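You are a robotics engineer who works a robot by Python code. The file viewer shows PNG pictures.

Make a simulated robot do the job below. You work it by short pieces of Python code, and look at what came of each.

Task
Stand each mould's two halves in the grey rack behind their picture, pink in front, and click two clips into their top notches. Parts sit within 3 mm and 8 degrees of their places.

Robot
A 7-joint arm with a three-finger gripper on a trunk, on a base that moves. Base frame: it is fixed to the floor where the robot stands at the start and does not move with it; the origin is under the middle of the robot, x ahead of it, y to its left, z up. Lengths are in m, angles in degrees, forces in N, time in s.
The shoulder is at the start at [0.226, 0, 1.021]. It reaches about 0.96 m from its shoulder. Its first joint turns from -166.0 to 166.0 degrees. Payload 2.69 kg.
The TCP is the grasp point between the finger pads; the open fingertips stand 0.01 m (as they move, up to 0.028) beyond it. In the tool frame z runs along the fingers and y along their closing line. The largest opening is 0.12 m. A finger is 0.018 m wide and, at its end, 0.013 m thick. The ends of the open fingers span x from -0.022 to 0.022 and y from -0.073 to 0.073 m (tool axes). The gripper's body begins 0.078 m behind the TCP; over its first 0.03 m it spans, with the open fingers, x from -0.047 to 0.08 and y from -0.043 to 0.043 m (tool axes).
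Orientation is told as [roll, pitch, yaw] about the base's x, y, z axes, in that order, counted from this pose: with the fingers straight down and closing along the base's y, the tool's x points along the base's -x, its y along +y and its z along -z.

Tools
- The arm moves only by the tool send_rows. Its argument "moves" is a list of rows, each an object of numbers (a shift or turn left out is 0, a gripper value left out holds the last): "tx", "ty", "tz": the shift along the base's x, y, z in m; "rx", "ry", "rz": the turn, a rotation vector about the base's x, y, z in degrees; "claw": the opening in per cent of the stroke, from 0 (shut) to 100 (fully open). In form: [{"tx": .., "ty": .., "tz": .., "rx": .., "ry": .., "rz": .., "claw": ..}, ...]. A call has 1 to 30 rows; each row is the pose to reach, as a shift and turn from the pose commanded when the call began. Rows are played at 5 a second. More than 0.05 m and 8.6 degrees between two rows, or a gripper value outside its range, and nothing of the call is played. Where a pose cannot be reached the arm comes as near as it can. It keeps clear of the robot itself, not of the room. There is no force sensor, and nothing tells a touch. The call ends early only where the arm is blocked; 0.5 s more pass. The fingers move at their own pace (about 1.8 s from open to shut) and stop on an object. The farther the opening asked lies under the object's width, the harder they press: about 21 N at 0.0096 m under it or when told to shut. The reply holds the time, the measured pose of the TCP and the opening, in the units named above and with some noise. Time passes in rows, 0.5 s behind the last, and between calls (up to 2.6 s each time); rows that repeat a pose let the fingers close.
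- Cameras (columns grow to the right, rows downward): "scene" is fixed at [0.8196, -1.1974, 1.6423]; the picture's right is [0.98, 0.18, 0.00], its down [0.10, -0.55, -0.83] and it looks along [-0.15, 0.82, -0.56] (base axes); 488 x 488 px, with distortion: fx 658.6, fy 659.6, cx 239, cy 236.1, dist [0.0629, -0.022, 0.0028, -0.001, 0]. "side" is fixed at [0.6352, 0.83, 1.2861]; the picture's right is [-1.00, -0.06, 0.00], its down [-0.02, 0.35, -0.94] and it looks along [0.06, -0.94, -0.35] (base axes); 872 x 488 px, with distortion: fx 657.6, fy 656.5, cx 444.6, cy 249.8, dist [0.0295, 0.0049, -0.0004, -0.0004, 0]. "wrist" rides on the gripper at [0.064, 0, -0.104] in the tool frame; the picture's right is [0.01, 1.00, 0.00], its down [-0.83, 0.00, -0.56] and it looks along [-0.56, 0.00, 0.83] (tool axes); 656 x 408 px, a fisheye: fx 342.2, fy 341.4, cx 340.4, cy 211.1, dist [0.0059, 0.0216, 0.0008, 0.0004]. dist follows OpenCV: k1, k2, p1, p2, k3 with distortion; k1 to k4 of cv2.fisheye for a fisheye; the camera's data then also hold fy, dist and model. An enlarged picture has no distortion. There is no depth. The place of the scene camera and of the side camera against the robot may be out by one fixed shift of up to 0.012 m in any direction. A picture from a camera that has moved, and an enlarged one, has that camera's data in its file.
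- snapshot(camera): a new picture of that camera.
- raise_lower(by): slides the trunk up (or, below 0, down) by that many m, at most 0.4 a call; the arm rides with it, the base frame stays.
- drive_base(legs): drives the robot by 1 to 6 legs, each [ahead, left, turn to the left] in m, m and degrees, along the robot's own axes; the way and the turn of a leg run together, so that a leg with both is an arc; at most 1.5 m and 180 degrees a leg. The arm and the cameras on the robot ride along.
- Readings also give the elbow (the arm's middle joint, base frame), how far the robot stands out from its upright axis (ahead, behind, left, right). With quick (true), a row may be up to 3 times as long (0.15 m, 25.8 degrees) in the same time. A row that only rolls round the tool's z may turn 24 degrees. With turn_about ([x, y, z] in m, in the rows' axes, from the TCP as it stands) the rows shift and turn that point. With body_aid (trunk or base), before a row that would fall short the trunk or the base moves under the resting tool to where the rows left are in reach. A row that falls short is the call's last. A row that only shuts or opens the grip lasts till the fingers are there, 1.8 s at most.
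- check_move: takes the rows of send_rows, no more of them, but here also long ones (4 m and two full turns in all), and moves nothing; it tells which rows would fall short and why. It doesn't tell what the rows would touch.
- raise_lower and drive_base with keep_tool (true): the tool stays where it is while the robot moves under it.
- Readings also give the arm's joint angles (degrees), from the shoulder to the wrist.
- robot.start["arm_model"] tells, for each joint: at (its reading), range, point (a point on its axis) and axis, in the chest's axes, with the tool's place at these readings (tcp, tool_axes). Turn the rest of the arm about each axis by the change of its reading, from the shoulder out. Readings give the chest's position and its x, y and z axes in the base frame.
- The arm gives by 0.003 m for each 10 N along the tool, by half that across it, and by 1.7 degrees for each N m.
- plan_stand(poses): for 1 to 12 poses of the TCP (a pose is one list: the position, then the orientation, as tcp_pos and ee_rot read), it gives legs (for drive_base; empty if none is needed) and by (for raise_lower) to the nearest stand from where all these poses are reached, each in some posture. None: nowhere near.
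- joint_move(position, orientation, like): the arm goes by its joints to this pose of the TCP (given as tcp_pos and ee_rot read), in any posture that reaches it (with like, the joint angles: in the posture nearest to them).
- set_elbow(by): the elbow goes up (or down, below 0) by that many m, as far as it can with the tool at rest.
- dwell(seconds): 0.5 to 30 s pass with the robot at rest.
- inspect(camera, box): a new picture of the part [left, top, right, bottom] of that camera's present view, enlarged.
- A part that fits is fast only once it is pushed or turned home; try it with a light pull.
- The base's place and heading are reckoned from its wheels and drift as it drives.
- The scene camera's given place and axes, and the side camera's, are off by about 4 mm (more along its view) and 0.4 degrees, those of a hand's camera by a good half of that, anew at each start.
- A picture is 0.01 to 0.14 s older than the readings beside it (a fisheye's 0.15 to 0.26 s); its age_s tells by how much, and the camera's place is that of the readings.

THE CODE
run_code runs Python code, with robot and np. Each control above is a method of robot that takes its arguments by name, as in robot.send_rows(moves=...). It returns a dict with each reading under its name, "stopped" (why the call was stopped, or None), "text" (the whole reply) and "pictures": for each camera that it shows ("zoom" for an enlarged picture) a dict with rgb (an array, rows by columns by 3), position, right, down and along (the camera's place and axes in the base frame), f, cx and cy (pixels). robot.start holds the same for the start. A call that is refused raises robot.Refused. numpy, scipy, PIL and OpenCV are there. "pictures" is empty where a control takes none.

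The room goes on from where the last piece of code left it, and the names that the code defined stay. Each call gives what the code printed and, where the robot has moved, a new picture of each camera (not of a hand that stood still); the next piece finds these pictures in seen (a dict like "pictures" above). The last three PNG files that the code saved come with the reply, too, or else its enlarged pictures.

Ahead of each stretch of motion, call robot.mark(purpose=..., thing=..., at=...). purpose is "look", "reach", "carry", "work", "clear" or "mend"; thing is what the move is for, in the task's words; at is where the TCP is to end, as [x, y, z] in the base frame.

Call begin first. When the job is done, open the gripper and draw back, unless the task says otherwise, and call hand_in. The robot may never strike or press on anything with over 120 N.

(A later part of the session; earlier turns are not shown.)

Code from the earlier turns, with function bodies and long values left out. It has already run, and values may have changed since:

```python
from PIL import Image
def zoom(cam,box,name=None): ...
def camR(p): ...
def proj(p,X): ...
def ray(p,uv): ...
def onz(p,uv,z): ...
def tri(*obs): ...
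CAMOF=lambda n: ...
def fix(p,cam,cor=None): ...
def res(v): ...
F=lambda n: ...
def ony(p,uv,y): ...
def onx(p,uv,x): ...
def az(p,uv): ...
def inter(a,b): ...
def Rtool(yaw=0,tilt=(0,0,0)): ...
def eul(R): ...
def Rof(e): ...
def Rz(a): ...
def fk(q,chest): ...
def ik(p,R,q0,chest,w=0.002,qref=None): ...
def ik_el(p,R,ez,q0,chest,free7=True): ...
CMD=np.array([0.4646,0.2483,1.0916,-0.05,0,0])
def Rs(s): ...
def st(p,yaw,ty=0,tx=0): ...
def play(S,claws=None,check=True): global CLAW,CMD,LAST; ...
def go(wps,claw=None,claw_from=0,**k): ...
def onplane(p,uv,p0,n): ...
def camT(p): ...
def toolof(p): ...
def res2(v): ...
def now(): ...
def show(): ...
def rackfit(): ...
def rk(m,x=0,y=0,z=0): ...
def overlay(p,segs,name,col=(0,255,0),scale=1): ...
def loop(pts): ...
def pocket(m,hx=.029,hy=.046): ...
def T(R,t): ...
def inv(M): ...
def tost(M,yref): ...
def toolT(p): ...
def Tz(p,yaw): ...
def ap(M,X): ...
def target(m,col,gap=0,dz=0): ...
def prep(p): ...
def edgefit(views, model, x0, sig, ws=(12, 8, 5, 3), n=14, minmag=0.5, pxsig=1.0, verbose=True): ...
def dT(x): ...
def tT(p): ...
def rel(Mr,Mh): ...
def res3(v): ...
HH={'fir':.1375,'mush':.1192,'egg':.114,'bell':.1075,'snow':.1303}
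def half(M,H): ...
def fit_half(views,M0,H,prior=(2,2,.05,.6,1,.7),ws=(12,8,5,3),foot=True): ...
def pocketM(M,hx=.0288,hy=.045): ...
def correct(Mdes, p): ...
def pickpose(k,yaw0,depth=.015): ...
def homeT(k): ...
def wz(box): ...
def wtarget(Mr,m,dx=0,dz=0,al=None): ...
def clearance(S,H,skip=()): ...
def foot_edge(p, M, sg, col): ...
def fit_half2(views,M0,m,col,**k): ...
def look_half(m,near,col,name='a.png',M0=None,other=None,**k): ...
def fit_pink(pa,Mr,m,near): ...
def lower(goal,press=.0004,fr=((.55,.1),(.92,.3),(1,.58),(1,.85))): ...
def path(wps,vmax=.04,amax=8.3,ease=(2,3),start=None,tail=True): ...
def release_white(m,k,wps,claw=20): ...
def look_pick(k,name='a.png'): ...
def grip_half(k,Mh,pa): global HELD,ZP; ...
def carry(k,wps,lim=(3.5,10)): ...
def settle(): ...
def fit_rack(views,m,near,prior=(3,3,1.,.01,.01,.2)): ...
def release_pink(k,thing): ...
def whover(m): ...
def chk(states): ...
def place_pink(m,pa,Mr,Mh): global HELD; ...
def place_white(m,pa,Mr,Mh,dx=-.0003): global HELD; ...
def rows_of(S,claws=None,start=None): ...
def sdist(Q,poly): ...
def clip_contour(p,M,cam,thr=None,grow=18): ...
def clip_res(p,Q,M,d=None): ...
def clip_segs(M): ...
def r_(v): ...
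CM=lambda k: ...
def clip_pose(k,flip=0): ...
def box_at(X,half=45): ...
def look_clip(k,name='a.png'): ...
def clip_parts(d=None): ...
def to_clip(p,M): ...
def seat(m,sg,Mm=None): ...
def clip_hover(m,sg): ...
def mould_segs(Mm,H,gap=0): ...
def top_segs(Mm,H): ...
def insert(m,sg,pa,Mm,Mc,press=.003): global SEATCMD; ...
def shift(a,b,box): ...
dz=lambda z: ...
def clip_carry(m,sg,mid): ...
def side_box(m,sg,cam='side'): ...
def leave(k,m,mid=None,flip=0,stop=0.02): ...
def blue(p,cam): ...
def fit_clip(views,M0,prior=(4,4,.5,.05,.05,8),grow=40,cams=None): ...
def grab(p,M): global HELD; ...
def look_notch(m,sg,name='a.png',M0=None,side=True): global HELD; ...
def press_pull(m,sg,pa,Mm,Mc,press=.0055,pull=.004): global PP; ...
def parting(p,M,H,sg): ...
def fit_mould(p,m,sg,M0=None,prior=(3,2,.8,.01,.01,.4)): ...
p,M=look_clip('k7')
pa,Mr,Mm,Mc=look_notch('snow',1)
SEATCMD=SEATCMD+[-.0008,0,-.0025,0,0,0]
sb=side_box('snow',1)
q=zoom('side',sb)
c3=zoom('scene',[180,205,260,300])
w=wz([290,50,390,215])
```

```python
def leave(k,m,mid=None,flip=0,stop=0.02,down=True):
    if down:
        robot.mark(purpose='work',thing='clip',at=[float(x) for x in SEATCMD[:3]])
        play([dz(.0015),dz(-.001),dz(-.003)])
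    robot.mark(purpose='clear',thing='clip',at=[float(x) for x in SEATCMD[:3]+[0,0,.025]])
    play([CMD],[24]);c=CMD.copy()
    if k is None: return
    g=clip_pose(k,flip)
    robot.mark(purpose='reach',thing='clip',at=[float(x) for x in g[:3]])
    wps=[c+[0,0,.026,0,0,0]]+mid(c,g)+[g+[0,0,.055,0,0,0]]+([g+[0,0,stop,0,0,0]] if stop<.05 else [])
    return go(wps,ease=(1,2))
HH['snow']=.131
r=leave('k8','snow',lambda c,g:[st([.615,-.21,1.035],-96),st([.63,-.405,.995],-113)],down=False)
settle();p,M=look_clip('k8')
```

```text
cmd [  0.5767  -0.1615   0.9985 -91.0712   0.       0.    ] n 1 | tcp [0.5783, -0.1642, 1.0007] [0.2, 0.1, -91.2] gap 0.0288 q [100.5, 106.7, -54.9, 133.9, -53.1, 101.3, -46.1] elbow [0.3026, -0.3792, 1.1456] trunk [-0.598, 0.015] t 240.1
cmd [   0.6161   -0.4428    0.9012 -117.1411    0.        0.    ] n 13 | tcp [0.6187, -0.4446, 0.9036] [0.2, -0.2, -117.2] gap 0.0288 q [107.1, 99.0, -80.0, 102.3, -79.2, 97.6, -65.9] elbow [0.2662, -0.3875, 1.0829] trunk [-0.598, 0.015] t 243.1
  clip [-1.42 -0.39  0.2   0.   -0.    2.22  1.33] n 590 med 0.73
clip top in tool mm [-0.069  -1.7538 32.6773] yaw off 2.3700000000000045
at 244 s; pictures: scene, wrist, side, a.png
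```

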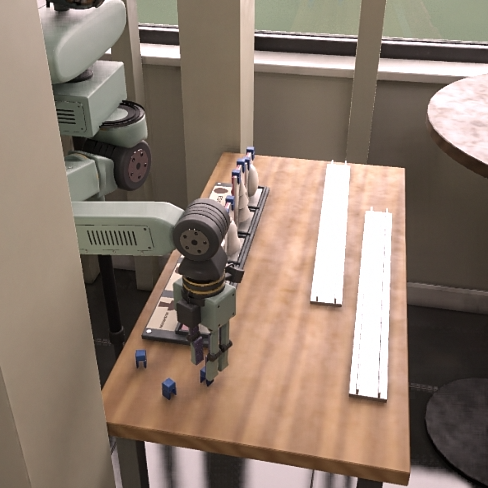

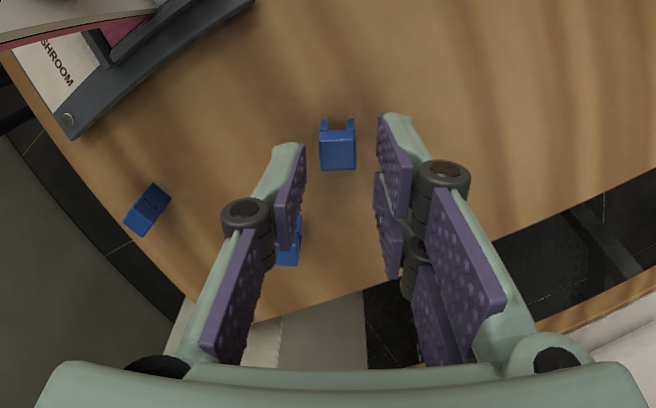

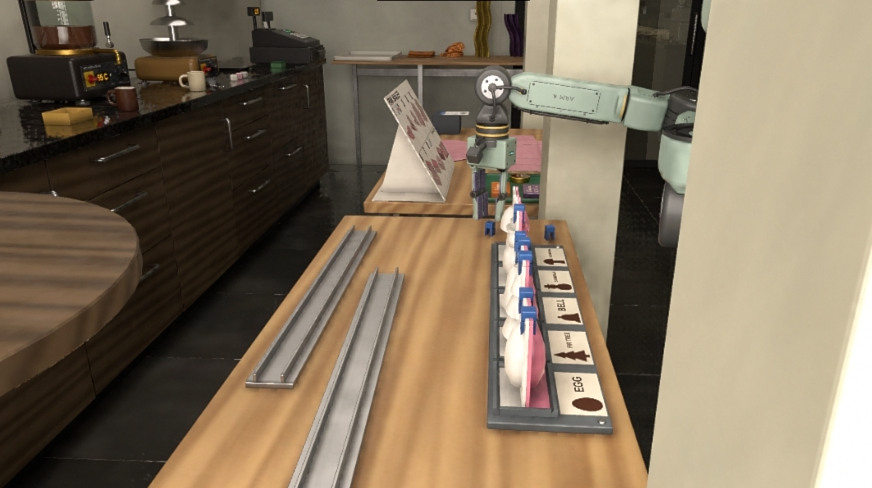

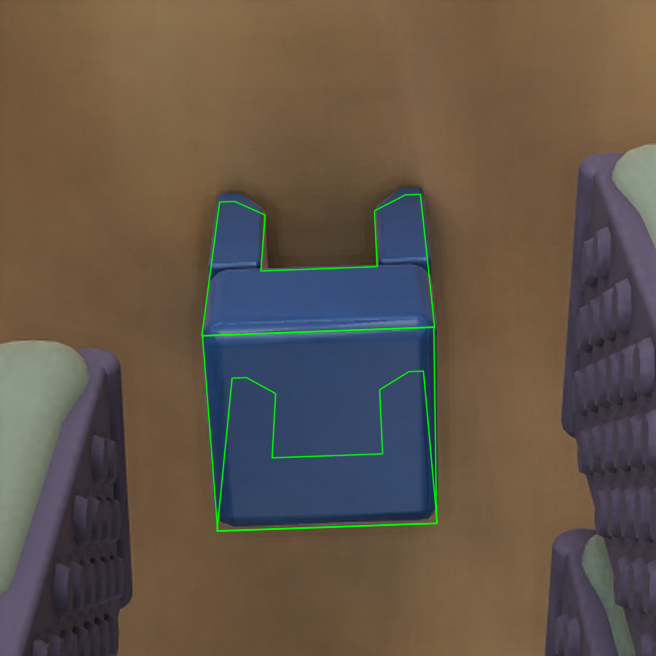

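```python
grab(p,M@Tz([0,.0003,0],0))
clip_carry('snow',-1,lambda c,g:[st([.617,-.405,g[2]-.02],-108),st([.595,g[1]-.05,g[2]+.013],-94)])
pa,Mr,Mm,Mc=look_notch('snow',-1)
```

```text
cmd [   0.6146   -0.4418    0.8812 -114.7711    0.        0.    ] n 2 | tcp [0.6152, -0.4416, 0.8809] [0.2, -0.2, -114.7] gap 0.0288 q [107.8, 97.3, -81.6, 104.1, -81.1, 96.2, -67.9] elbow [0.2613, -0.3895, 1.0725] trunk [-0.598, 0.015] t 244.3
cmd [   0.6146   -0.4418    0.8812 -114.7711    0.        0.    ] n 1 | tcp [0.6152, -0.4417, 0.8809] [0.1, 0.1, -114.7] gap 0.0164 q [107.7, 97.2, -81.6, 103.9, -80.9, 96.3, -68.0] elbow [0.2616, -0.3901, 1.0763] trunk [-0.598, 0.015] t 245.1
cmd [  0.5744  -0.2131   1.0256 -90.8512   0.       0.    ] n 12 | tcp [0.5752, -0.2112, 1.0261] [0.1, -0.1, -90.8] gap 0.0164 q [108.4, 110.9, -55.6, 127.7, -52.0, 101.5, -59.4] elbow [0.2583, -0.3626, 1.1694] trunk [-0.598, 0.015] t 247.9
  fit n 130 inl 130 med 0.11
  rack [-0.34 -0.2   0.13  0.    0.   -0.04]
  fit n 51 inl 49 med 0.32
  mould -0.3 6 [-0.12  0.71 -0.26  0.   -0.    0.01]
  clip [-0.18 -1.78  0.15  0.12 -0.06  0.03  2.  ] n 410 med 0.93
mould in pocket [-0.42  0.71 -0.26  0.   -0.    0.01] | clip from seat [-0.31 -1.53 24.4   0.11 -0.16  0.04] | held [-1.7816 -0.582  12.1512]
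at 248 s; pictures: scene, wrist, side, a.png
```

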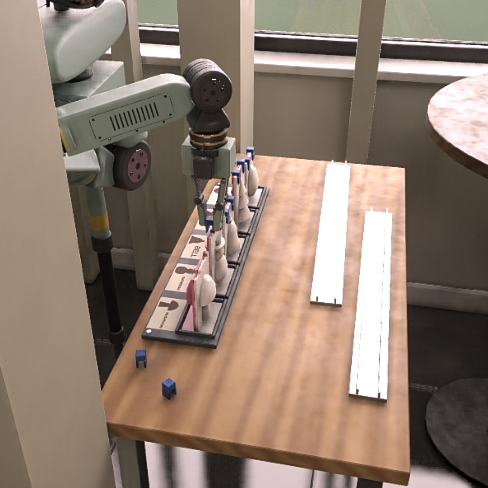

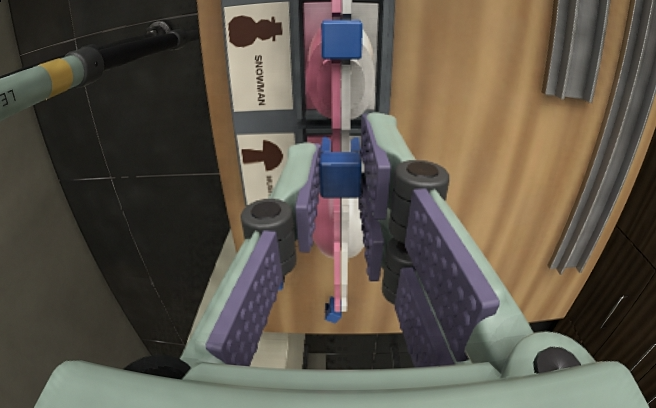

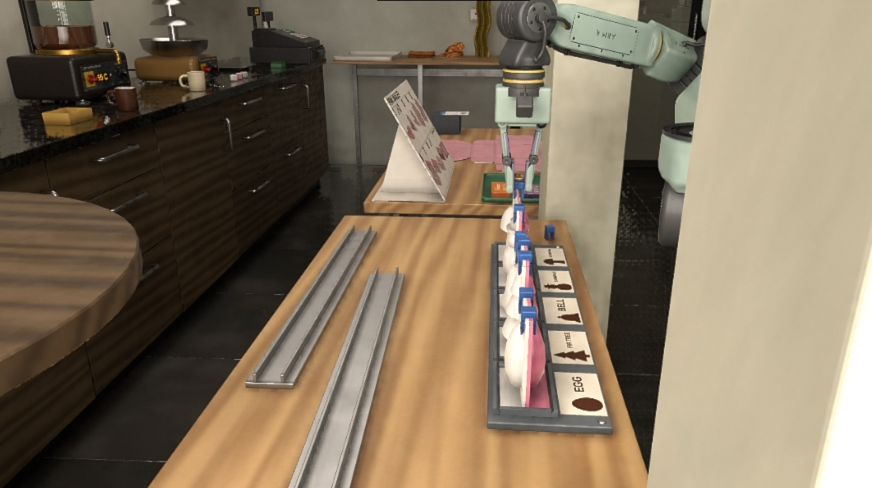

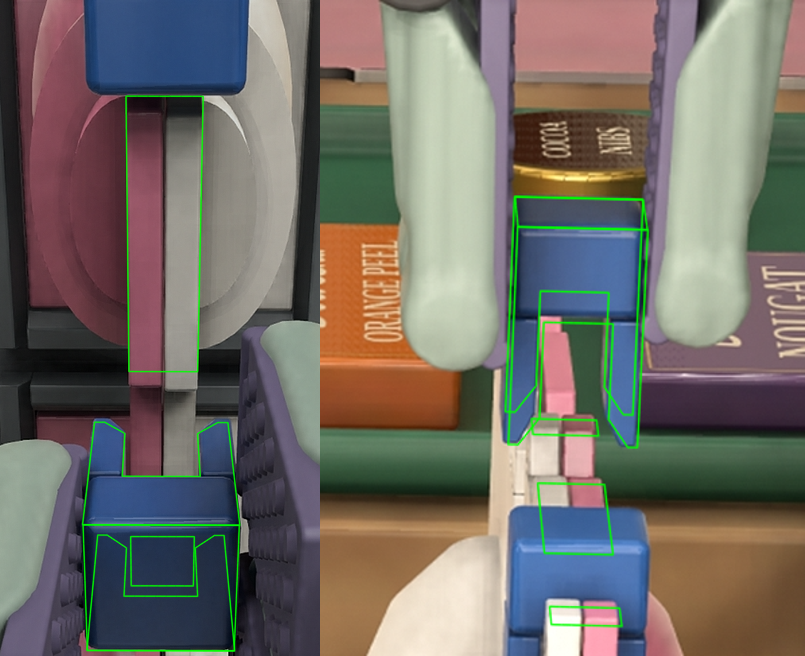

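```python
pa,Mr,Mm,Mc=look_notch('snow',-1,M0=Mm@Tz([0,-.0019,0],0))
```

```text
fit n 133 inl 133 med 0.16
  rack [-0.4  -0.28 -0.1   0.    0.   -0.05]
  fit n 56 inl 49 med 0.26
  mould 0.1 6 [-0.1  -0.1   0.57 -0.   -0.    0.01]
  clip [-0.17 -1.79  0.15  0.12 -0.06  0.03  1.97] n 409 med 0.93
mould in pocket [-0.37 -1.21  0.54 -0.   -0.    0.02] | clip from seat [-0.3   0.47 23.82  0.11 -0.15  0.03] | held [-1.7854 -0.5736 12.153 ]
at 248 s; pictures: a.png
```

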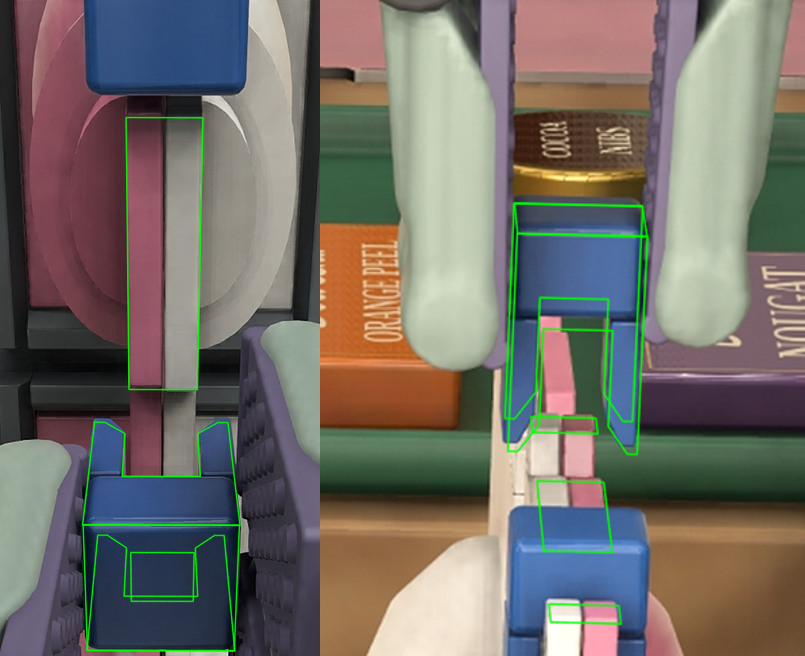

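```python
press_pull('snow',-1,pa,Mm,Mc@Tz([0,.0001,.0003],0),press=.007,pull=.003)
```

```text
d [ 0.0003 -0.0006 -0.0239 -0.03    0.      0.    ]
cmd [  0.5746  -0.2137   0.9946 -90.8812   0.       0.    ] n 9 | tcp [0.5745, -0.214, 1.0011] [0.0, 0.1, -90.8] gap 0.0164 q [108.6, 108.8, -58.4, 130.3, -54.8, 99.6, -58.9] elbow [0.2553, -0.3651, 1.1558] trunk [-0.598, 0.015] t 250.5
cmd [  0.5746  -0.2137   1.0046 -90.8812   0.       0.    ] n 4 | tcp [0.5745, -0.2133, 1.0058] [0.0, 0.0, -90.8] gap 0.0164 q [108.4, 109.2, -57.9, 130.0, -54.4, 100.0, -58.8] elbow [0.2583, -0.3662, 1.1569] trunk [-0.598, 0.015] t 251.4
at 252 s; pictures: scene, wrist, side, b.png
```

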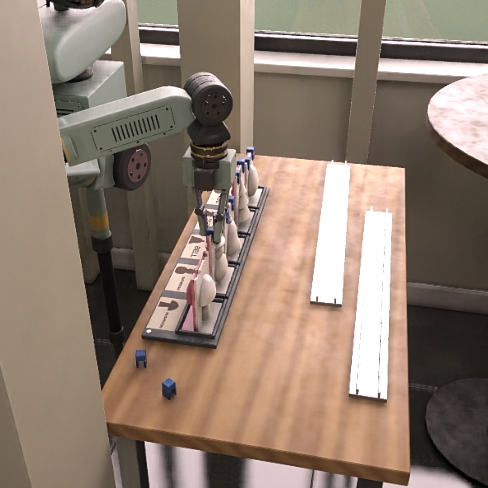

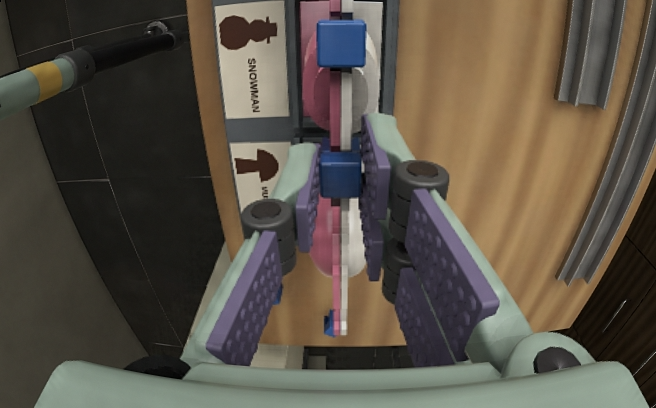

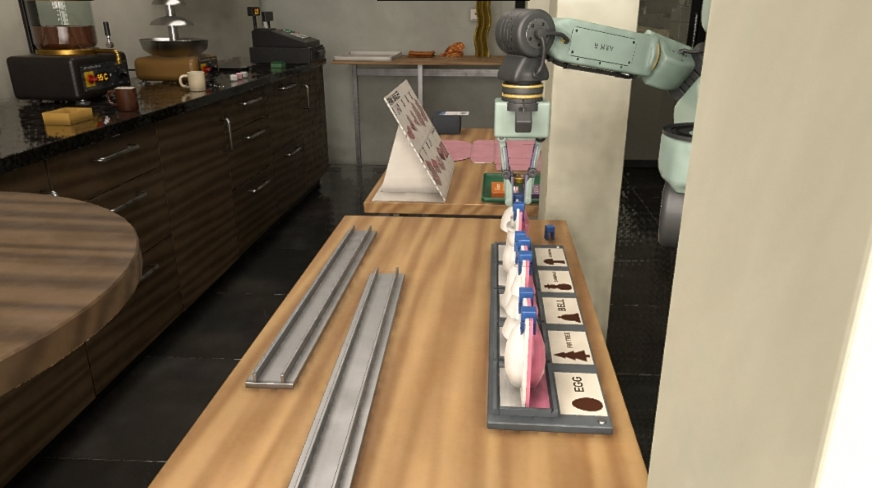

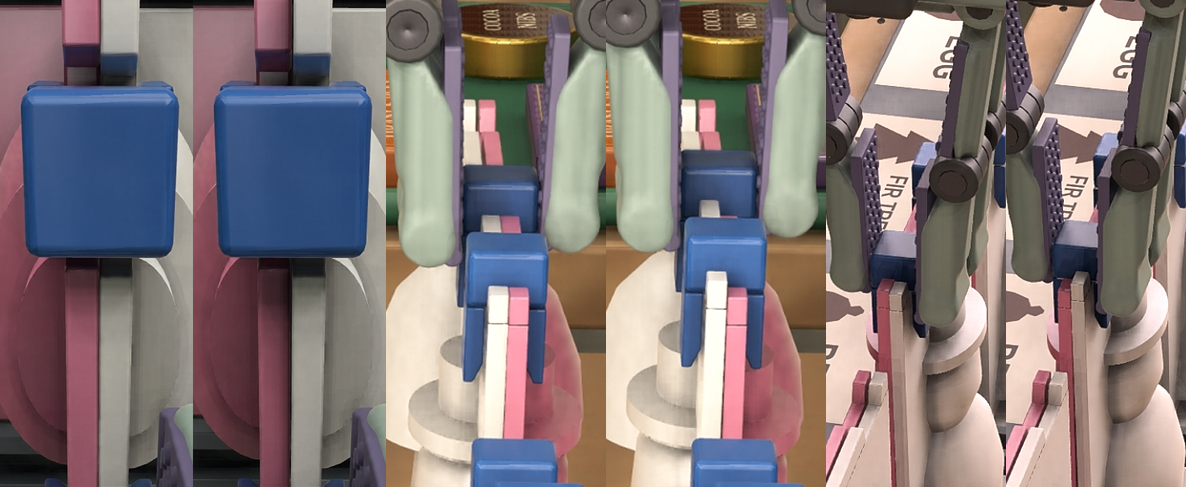

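```python
r=leave('k9','snow',lambda c,g:[st([.572,-.27,1.035],-80),st([.564,-.455,1.0],-36)])
settle();p,M=look_clip('k9')
```

```text
cmd [  0.5746  -0.2137   0.9986 -90.8812   0.       0.    ] n 3 | tcp [0.5752, -0.2136, 1.0024] [0.0, 0.1, -90.8] gap 0.0164 q [108.5, 108.8, -58.4, 130.3, -54.8, 99.8, -58.9] elbow [0.2567, -0.3678, 1.1547] trunk [-0.598, 0.015] t 252.8
cmd [  0.5746  -0.2137   0.9986 -90.8812   0.       0.    ] n 1 | tcp [0.5751, -0.2156, 0.9986] [0.0, 0.2, -90.8] gap 0.0289 q [108.5, 108.5, -58.7, 130.4, -55.1, 99.7, -58.9] elbow [0.2562, -0.3658, 1.1519] trunk [-0.598, 0.015] t 253.7
cmd [  0.5632  -0.4818   0.9012 -28.2458   0.       0.    ] n 13 | tcp [0.5654, -0.4827, 0.9018] [0.0, 0.0, -28.3] gap 0.0289 q [114.1, 99.1, -80.3, 101.2, -79.2, 97.7, -163.0] elbow [0.2255, -0.3754, 1.0823] trunk [-0.598, 0.015] t 256.6
  clip [-0.81 -0.75  0.17 -0.    0.   -2.02  0.88] n 803 med 4.27
clip top in tool mm [-0.3975 -0.9775 32.1986] yaw off -1.980000000000004
at 257 s; pictures: scene, wrist, side, a.png
```

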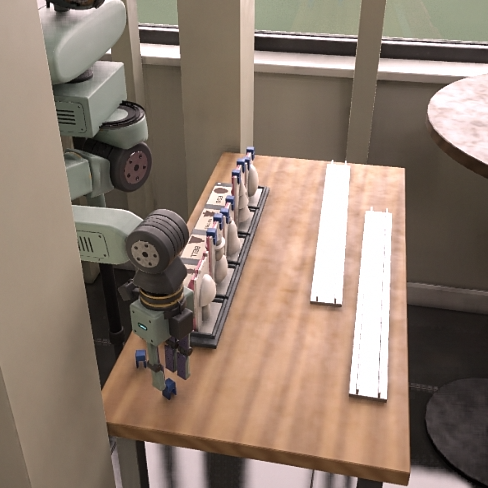

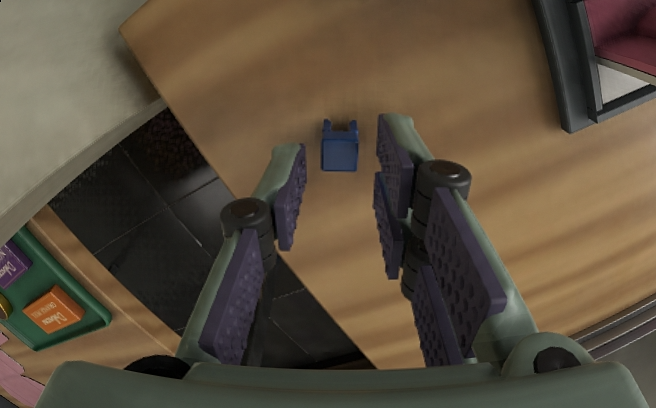

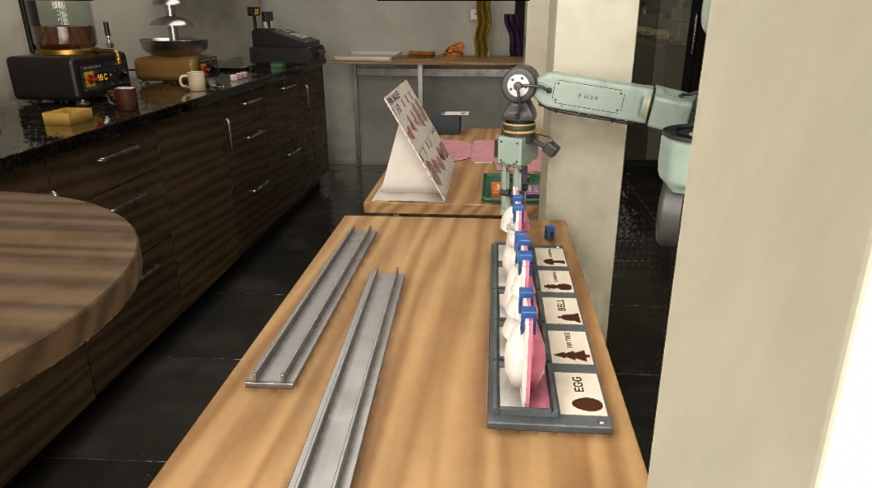

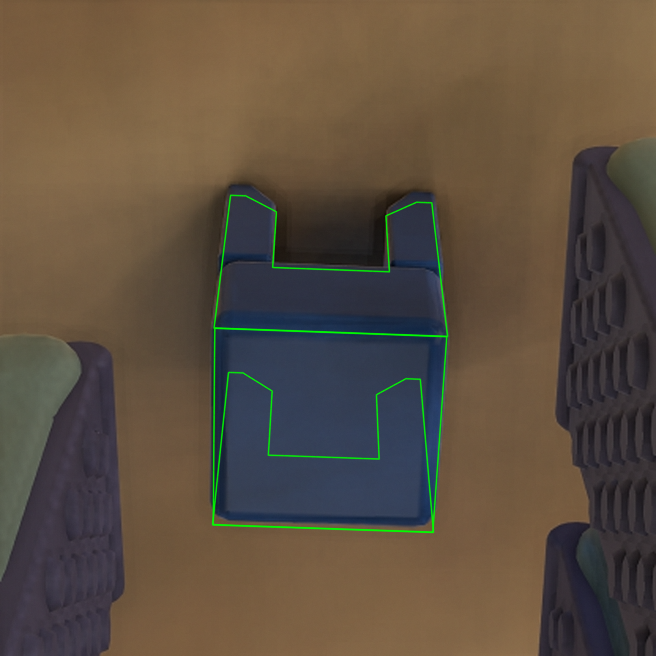

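```python
grab(p,M@Tz([0,.0005,0],0))
clip_carry('mush',1,lambda c,g:[st([.566,-.435,g[2]-.012],-50),st([.571,-.365,g[2]+.013],-74),st([.573,-.305,g[2]+.012],-87)])
pa,Mr,Mm,Mc=look_notch('mush',1)
```

```text
cmd [  0.5626  -0.4826   0.8812 -30.2258   0.       0.    ] n 2 | tcp [0.5626, -0.4812, 0.8819] [-0.1, 0.1, -30.3] gap 0.0289 q [114.6, 97.6, -82.0, 102.4, -80.8, 96.2, -160.8] elbow [0.2212, -0.3784, 1.0695] trunk [-0.598, 0.015] t 257.9
cmd [  0.5626  -0.4826   0.8812 -30.2258   0.       0.    ] n 1 | tcp [0.5626, -0.4813, 0.8818] [-0.1, 0.1, -30.3] gap 0.0164 q [114.6, 97.6, -82.0, 102.4, -80.8, 96.2, -160.8] elbow [0.2212, -0.3784, 1.0695] trunk [-0.598, 0.015] t 258.7
cmd [  0.5735  -0.2729   1.0138 -90.8512   0.       0.    ] n 12 | tcp [0.5735, -0.2728, 1.0153] [-0.1, 0.0, -90.8] gap 0.0164 q [112.4, 109.4, -60.7, 123.1, -57.1, 101.9, -69.9] elbow [0.2358, -0.3627, 1.1582] trunk [-0.598, 0.015] t 261.3
  fit n 221 inl 221 med 0.25
  rack [-0.74 -0.73 -0.38  0.    0.    0.03]
  fit n 111 inl 97 med 0.53
  mould 0.3 7 [ 0.08 -0.46  0.79 -0.   -0.    0.06]
  clip [-0.11 -2.68  0.16  0.06 -0.03  0.03  2.1 ] n 375 med 0.71
mould in pocket [ 0.41 -0.46  0.79 -0.   -0.    0.06] | clip from seat [-0.51 -0.91 23.89  0.21  0.05  0.22] | held [-2.683  -0.508  12.1428]
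at 262 s; pictures: scene, wrist, side, a.png
```

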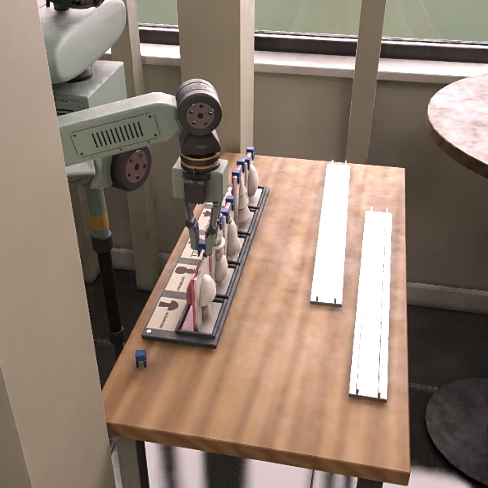

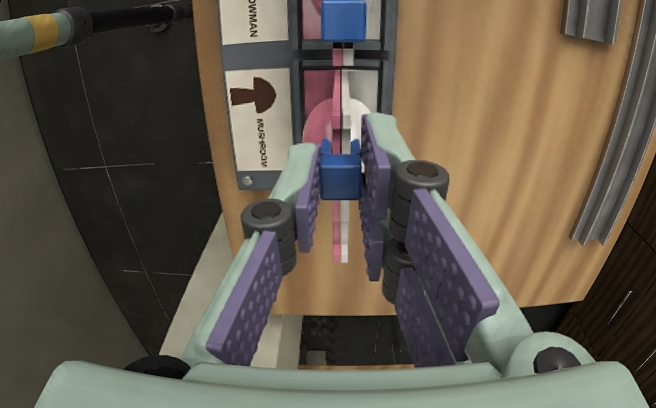

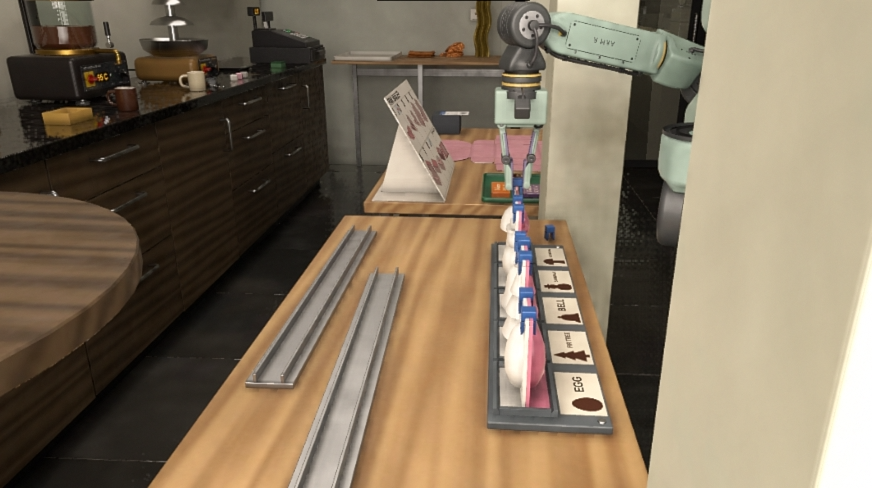

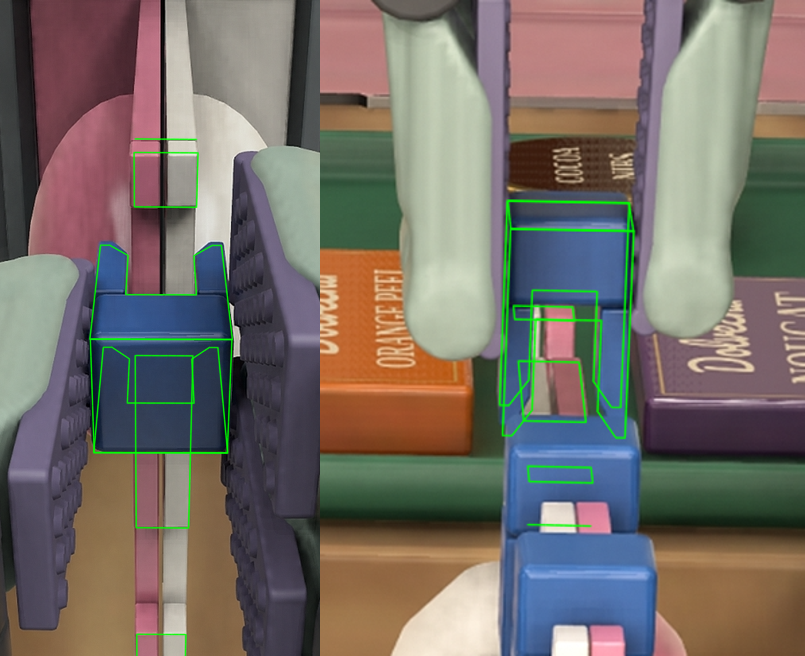

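```python
press_pull('mush',1,pa,Mm@Tz([-.0003,0,0],0),Mc@Tz([0,.0002,.0004],0),press=.007,pull=.003)
```

```text
d [ 0.0002  0.0007 -0.0241 -0.22    0.      0.    ]
cmd [  0.5737  -0.2722   0.9827 -91.0712   0.       0.    ] n 9 | tcp [0.5742, -0.2729, 0.9888] [0.1, 0.1, -91.1] gap 0.0164 q [112.8, 107.4, -63.4, 125.9, -59.9, 99.7, -68.9] elbow [0.2333, -0.3622, 1.1449] trunk [-0.598, 0.015] t 263.9
cmd [  0.5737  -0.2722   0.9927 -91.0712   0.       0.    ] n 4 | tcp [0.5745, -0.2721, 0.9939] [-0.1, 0.2, -91.1] gap 0.0164 q [112.6, 107.8, -62.8, 125.2, -59.2, 100.4, -69.0] elbow [0.2321, -0.3647, 1.1467] trunk [-0.598, 0.015] t 264.7
at 265 s; pictures: scene, wrist, side, b.png
```

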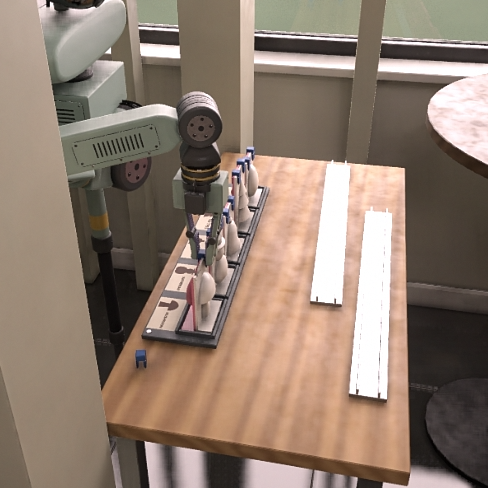

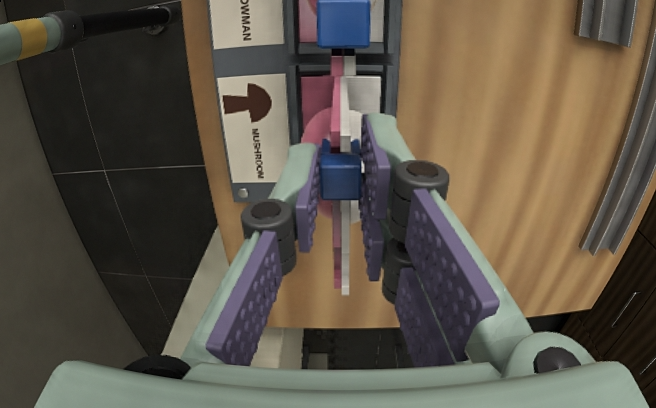

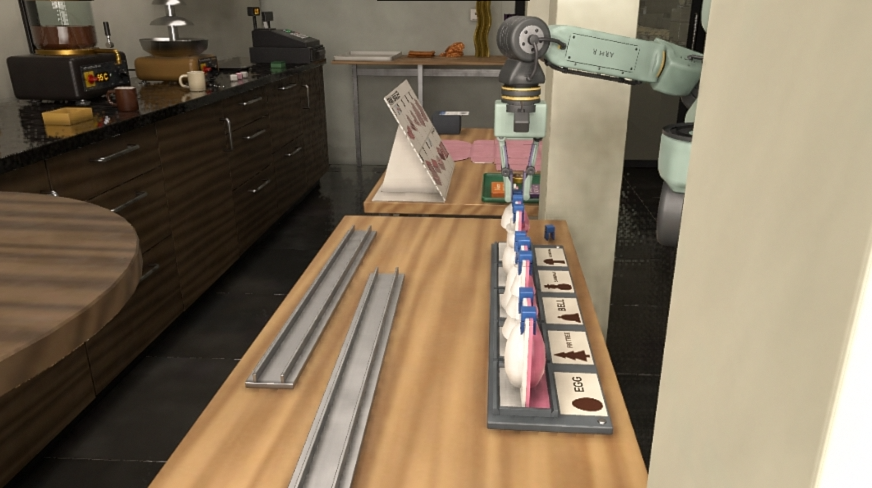

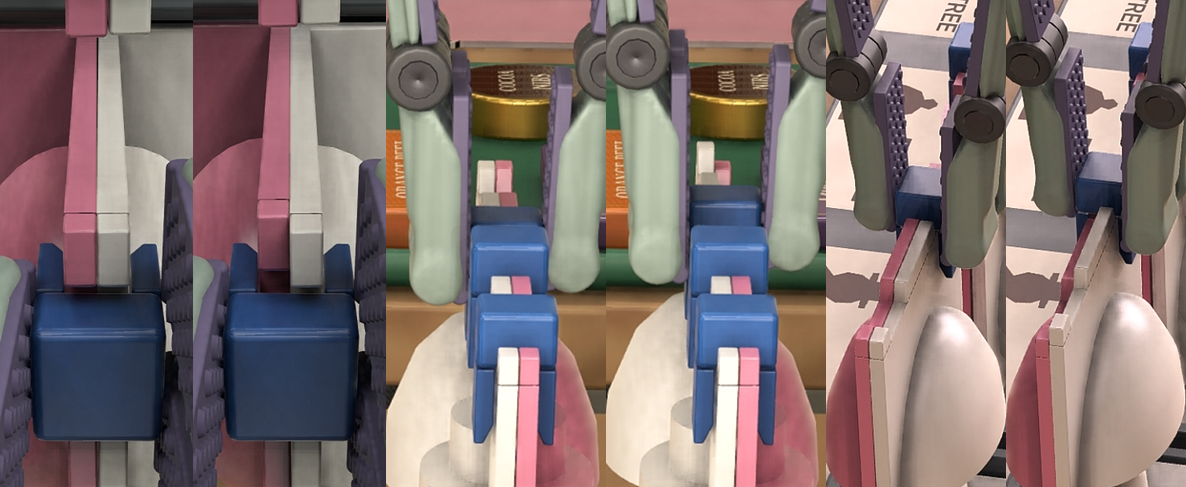

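```python
r=leave('k10','mush',lambda c,g:[st([.555,-.31,1.022],-88),st([.501,-.412,.99],-79)])
settle();p,M=look_clip('k10')
```

```text
cmd [  0.5737  -0.2722   0.9867 -91.0712   0.       0.    ] n 3 | tcp [0.5747, -0.274, 0.9876] [-0.1, 0.1, -91.1] gap 0.0164 q [112.7, 107.4, -63.3, 125.8, -59.8, 100.0, -68.8] elbow [0.2321, -0.3667, 1.1448] trunk [-0.598, 0.015] t 266.2
cmd [  0.5737  -0.2722   0.9867 -91.0712   0.       0.    ] n 1 | tcp [0.5734, -0.2724, 0.9879] [-0.1, 0.1, -91.1] gap 0.0292 q [112.7, 107.4, -63.4, 125.9, -59.9, 99.9, -68.8] elbow [0.2334, -0.3647, 1.1431] trunk [-0.598, 0.015] t 267.0
NOT PLAYED would fall short: row 6, 7, 8, 9, 10 (row 6: the arm would meet the robot's body; short by 0.031 m and 2.0 degrees; another posture of the arm reaches the last pose; with body_aid the robot looks for a place from which the rows are in reach)
Traceback (most recent call last):
  File "code107", line 2, in <module>
    r=leave('k10','mush',lambda c,g:[st([.555,-.31,1.022],-88),st([.501,-.412,.99],-79)])
  File "code100", line 12, in leave
    return go(wps,ease=(1,2))
  File "code19", line 46, in go
    return play(S,cl)
  File "code19", line 37, in play
    if 'row' in str(c.get('would fall short','')): print('NOT PLAYED',c['text']);raise RuntimeError('short')
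                                                                                 ^^^^^^^^^^^^^^^^^^^^^^^^^^^
RuntimeError: short
at 267 s; pictures: scene, wrist, side
```

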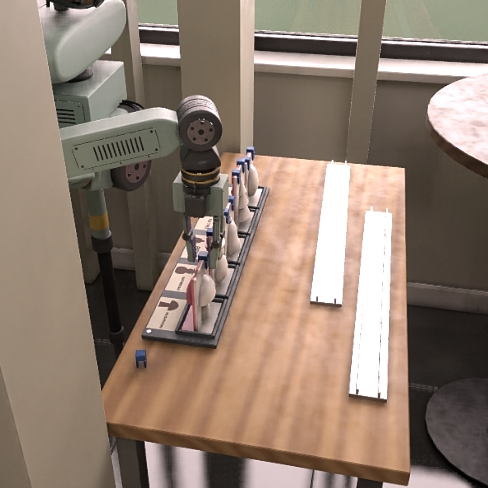

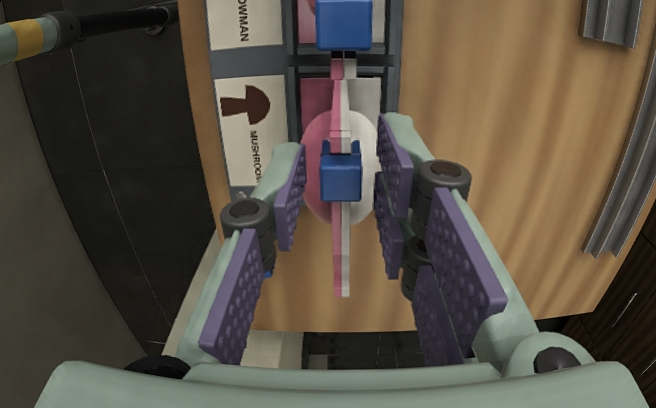

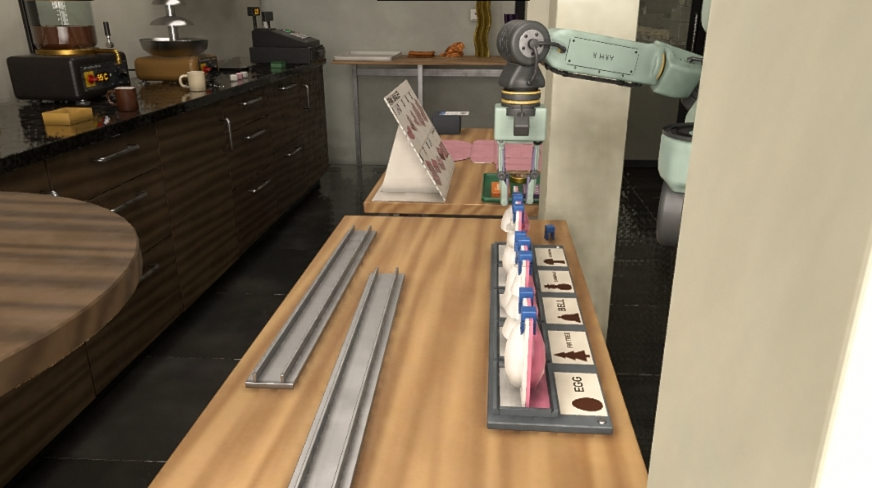

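```python
g=clip_pose('k10');c=CMD.copy()
for bx in(.04,.05,.06,.07,.08):
    sh=np.array([bx,0,0,0,0,0])
    S=path([c+[0,0,.03,0,0,0],st([.5+bx,-.405,1.0],-80),g+sh+[0,0,.055,0,0,0],g+sh,g+sh+[-.004,.004,0,0,0,0]])
    print(bx,robot.check_move(moves=rows_of(S))['text'][:110])
```

```text
0.04 every row is in reach
0.05 every row is in reach
0.06 every row is in reach
0.07 every row is in reach
0.08 every row is in reach
at 267 s; pictures: scene, wrist, side
```

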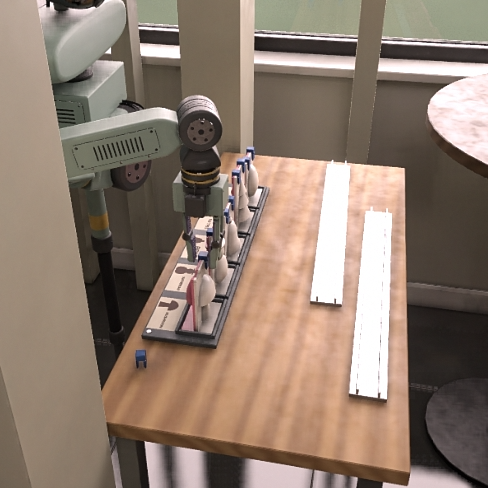

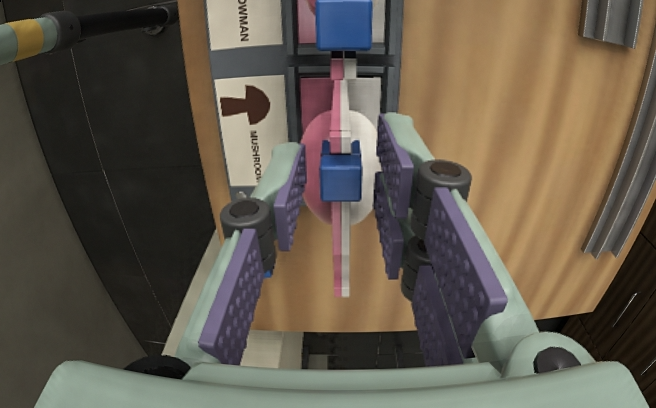

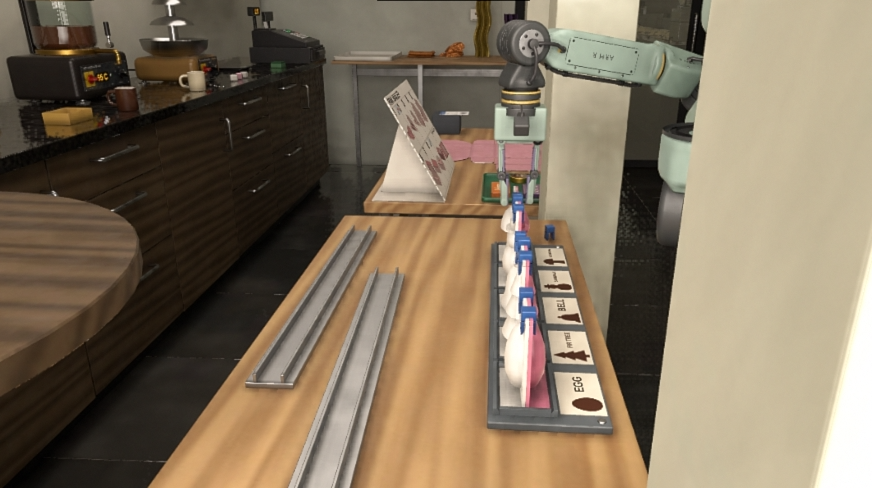

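```python
robot.mark(purpose='clear',thing='clip',at=[float(x) for x in c[:3]+[0,0,.034]])
go([c+[0,0,.034,0,0,0]],vmax=.025,ease=(1,1))
robot.mark(purpose='reach',thing='clip',at=[float(x) for x in g[:3]])
r=robot.drive_base(legs=[[-.06,0,0]]);print(r['text'])
CMD=CMD+[-.06,0,0,0,0,0]
pb=wz([310,10,450,200])
Mr=fit_rack([pb],'mush',1,prior=(6,6,1.,.01,.01,.6))
overlay(pb,pocketM(Mr),'a.png');print(pb['raw_t']-CMD[:3])
```

```text
cmd [  0.5737  -0.2722   1.0207 -91.0712   0.       0.    ] n 3 | tcp [0.5737, -0.273, 1.0213] [-0.1, 0.1, -91.1] gap 0.0287 q [112.3, 109.4, -59.8, 122.3, -56.6, 103.0, -69.5] elbow [0.2372, -0.3621, 1.1571] trunk [-0.598, 0.015] t 268.1
clock: 269.9
tcp_pos: [0.5124, -0.2737, 1.0227]
ee_rot: [0.0, 0.1, -91.1]
finger_gap: 0.0287
joint angles: [111.0, 107.4, -58.8, 122.3, -57.5, 105.0, -68.2]
elbow: [0.1837, -0.3673, 1.1447]
trunk travel left (down, up): [-0.598, 0.015]
robot x, y, heading: [0.0462, -0.0391, -0.0]
stands out: [0.511, 0.306, 0.306, 0.401]
chest position: [0.1742, -0.04, 1.021]
chest axes: [[1.0, 0.0009, 0.0004], [-0.0009, 1.0, 0.0], [-0.0004, 0.0, 1.0]]
  fit n 234 inl 234 med 0.3
  rack [ 0.38 -0.31 -0.14  0.    0.   -0.12]
[-0.0021 -0.0027  0.0018]
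at 270 s; pictures: scene, wrist, side, a.png
```

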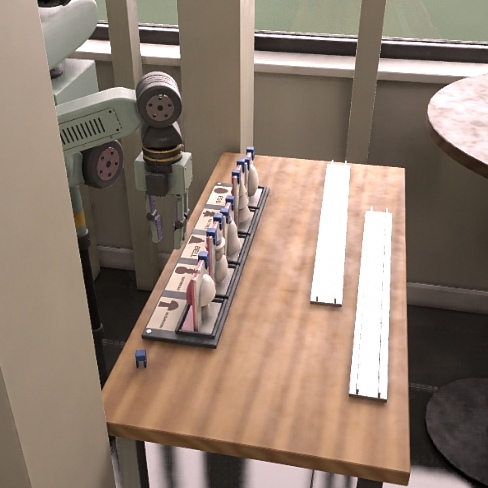

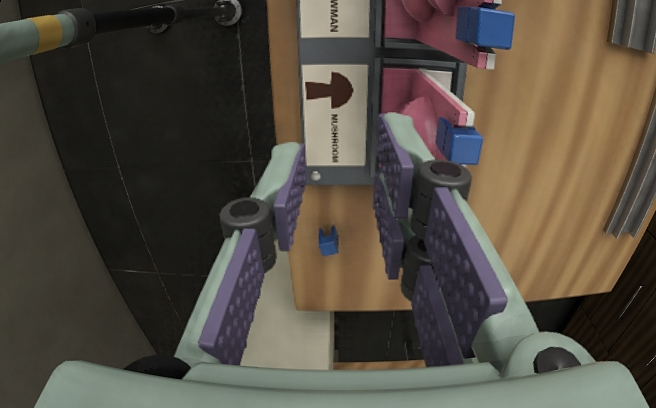

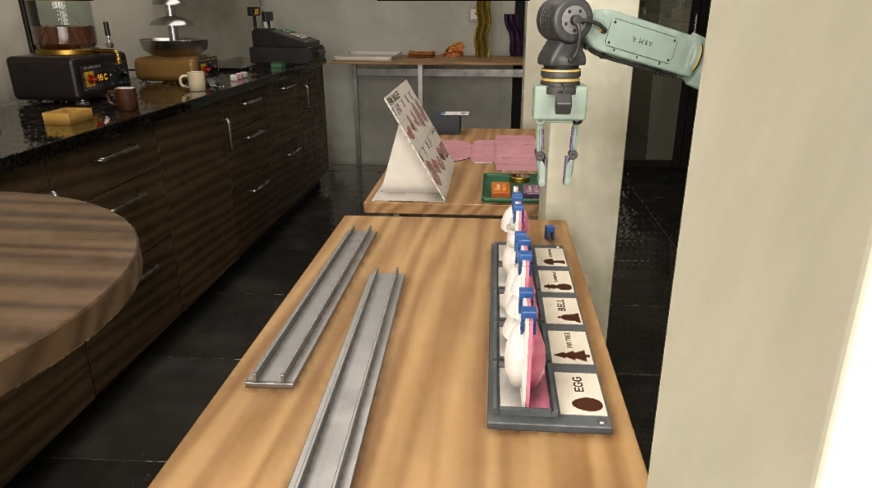

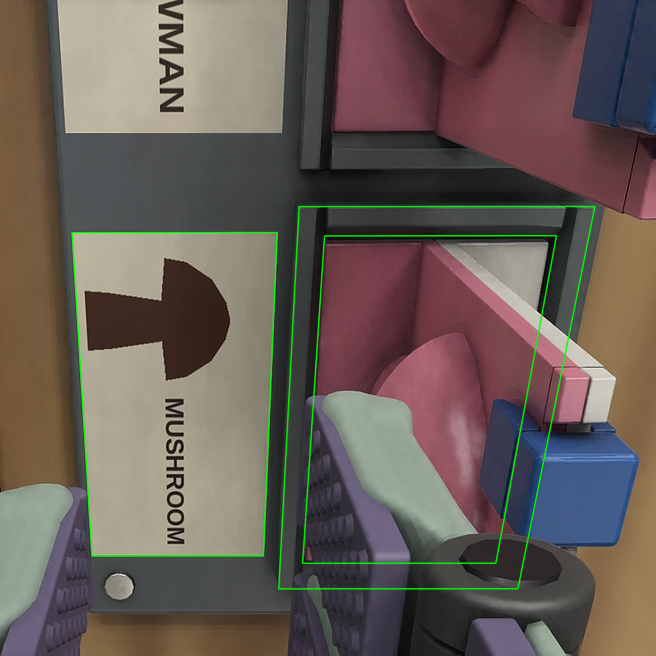

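```python
r=go([st([.502,-.395,.995],-81),g+[0,0,.055,0,0,0],g+[0,0,.02,0,0,0]],ease=(2,2))
settle();p,M=look_clip('k10')
```

```text
cmd [  0.4978  -0.4246   0.9012 -77.2404   0.       0.    ] n 9 | tcp [0.4967, -0.4263, 0.9021] [-0.1, 0.0, -77.2] gap 0.0287 q [117.6, 101.8, -80.2, 112.1, -75.4, 94.6, -106.6] elbow [0.1401, -0.3652, 1.0996] trunk [-0.598, 0.015] t 272.6
  clip [ 1.31 -1.74  0.21  0.   -0.    1.82  1.44] n 591 med 1.04
clip top in tool mm [-1.4889  1.6782 32.232 ] yaw off 1.7800000000000011
at 273 s; pictures: scene, wrist, side, a.png
```

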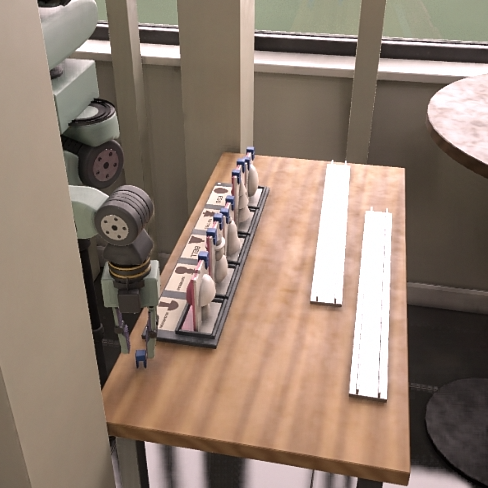

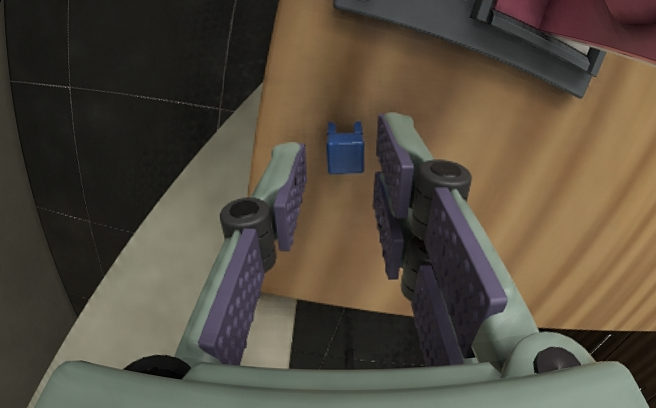

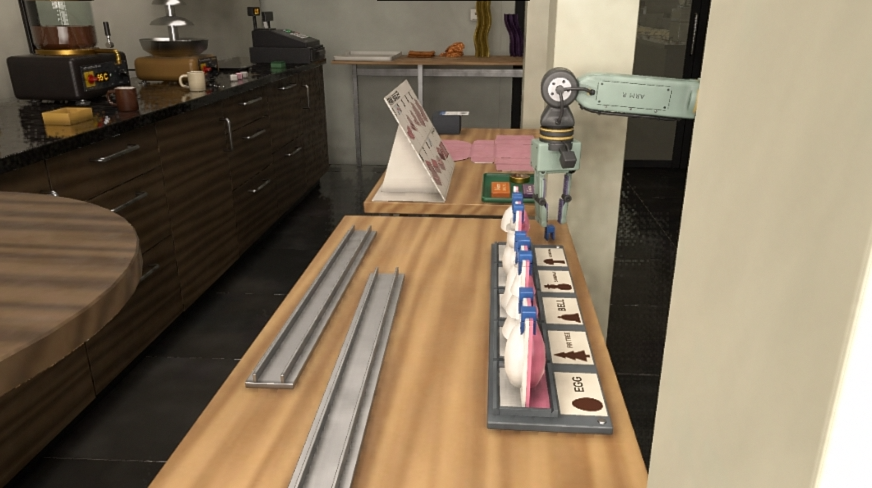

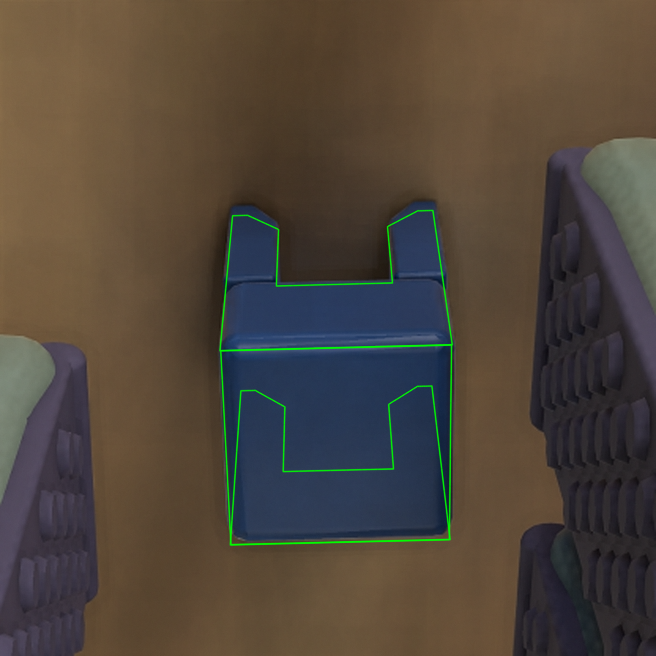

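```python
grab(p,M@Tz([0,.0004,0],0))
clip_carry('mush',-1,lambda c,g:[st([.505,-.41,g[2]-.02],-80),st([.545,-.355,g[2]+.013],-88)])
pa,Mr,Mm,Mc=look_notch('mush',-1)
```

```text
cmd [  0.4995  -0.4252   0.8812 -75.4604   0.       0.    ] n 2 | tcp [0.4992, -0.4265, 0.8817] [-0.1, 0.1, -75.7] gap 0.0291 q [117.1, 100.3, -82.2, 112.6, -77.5, 93.3, -107.7] elbow [0.1412, -0.3723, 1.0902] trunk [-0.598, 0.015] t 273.6
cmd [  0.4995  -0.4252   0.8812 -75.4604   0.       0.    ] n 1 | tcp [0.4992, -0.4265, 0.882] [-0.1, 0.0, -75.7] gap 0.0164 q [117.1, 100.3, -82.2, 112.6, -77.5, 93.3, -107.7] elbow [0.1412, -0.3723, 1.0902] trunk [-0.598, 0.015] t 274.4
cmd [  0.5727  -0.3249   1.0138 -90.8512   0.       0.    ] n 9 | tcp [0.5728, -0.3271, 1.0151] [-0.1, 0.3, -90.7] gap 0.0164 q [104.3, 111.0, -68.8, 109.4, -62.3, 101.5, -77.3] elbow [0.2254, -0.3704, 1.1637] trunk [-0.598, 0.015] t 276.6
  fit n 126 inl 126 med 0.01
  rack [ 0.93  0.66  0.05  0.   -0.    0.01]
  fit n 63 inl 59 med 0.5
  mould -0.35 6 [-0.05 -1.   -0.06 -0.   -0.    0.01]
  clip [-0.15  0.09  0.11  0.2  -0.04 -0.    1.98] n 413 med 0.67
mould in pocket [-0.41 -1.   -0.06 -0.   -0.    0.01] | clip from seat [-1.71  0.2  24.31  0.48  0.03  0.21] | held [ 0.0943 -0.5482 12.1877]
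at 277 s; pictures: scene, wrist, side, a.png
```

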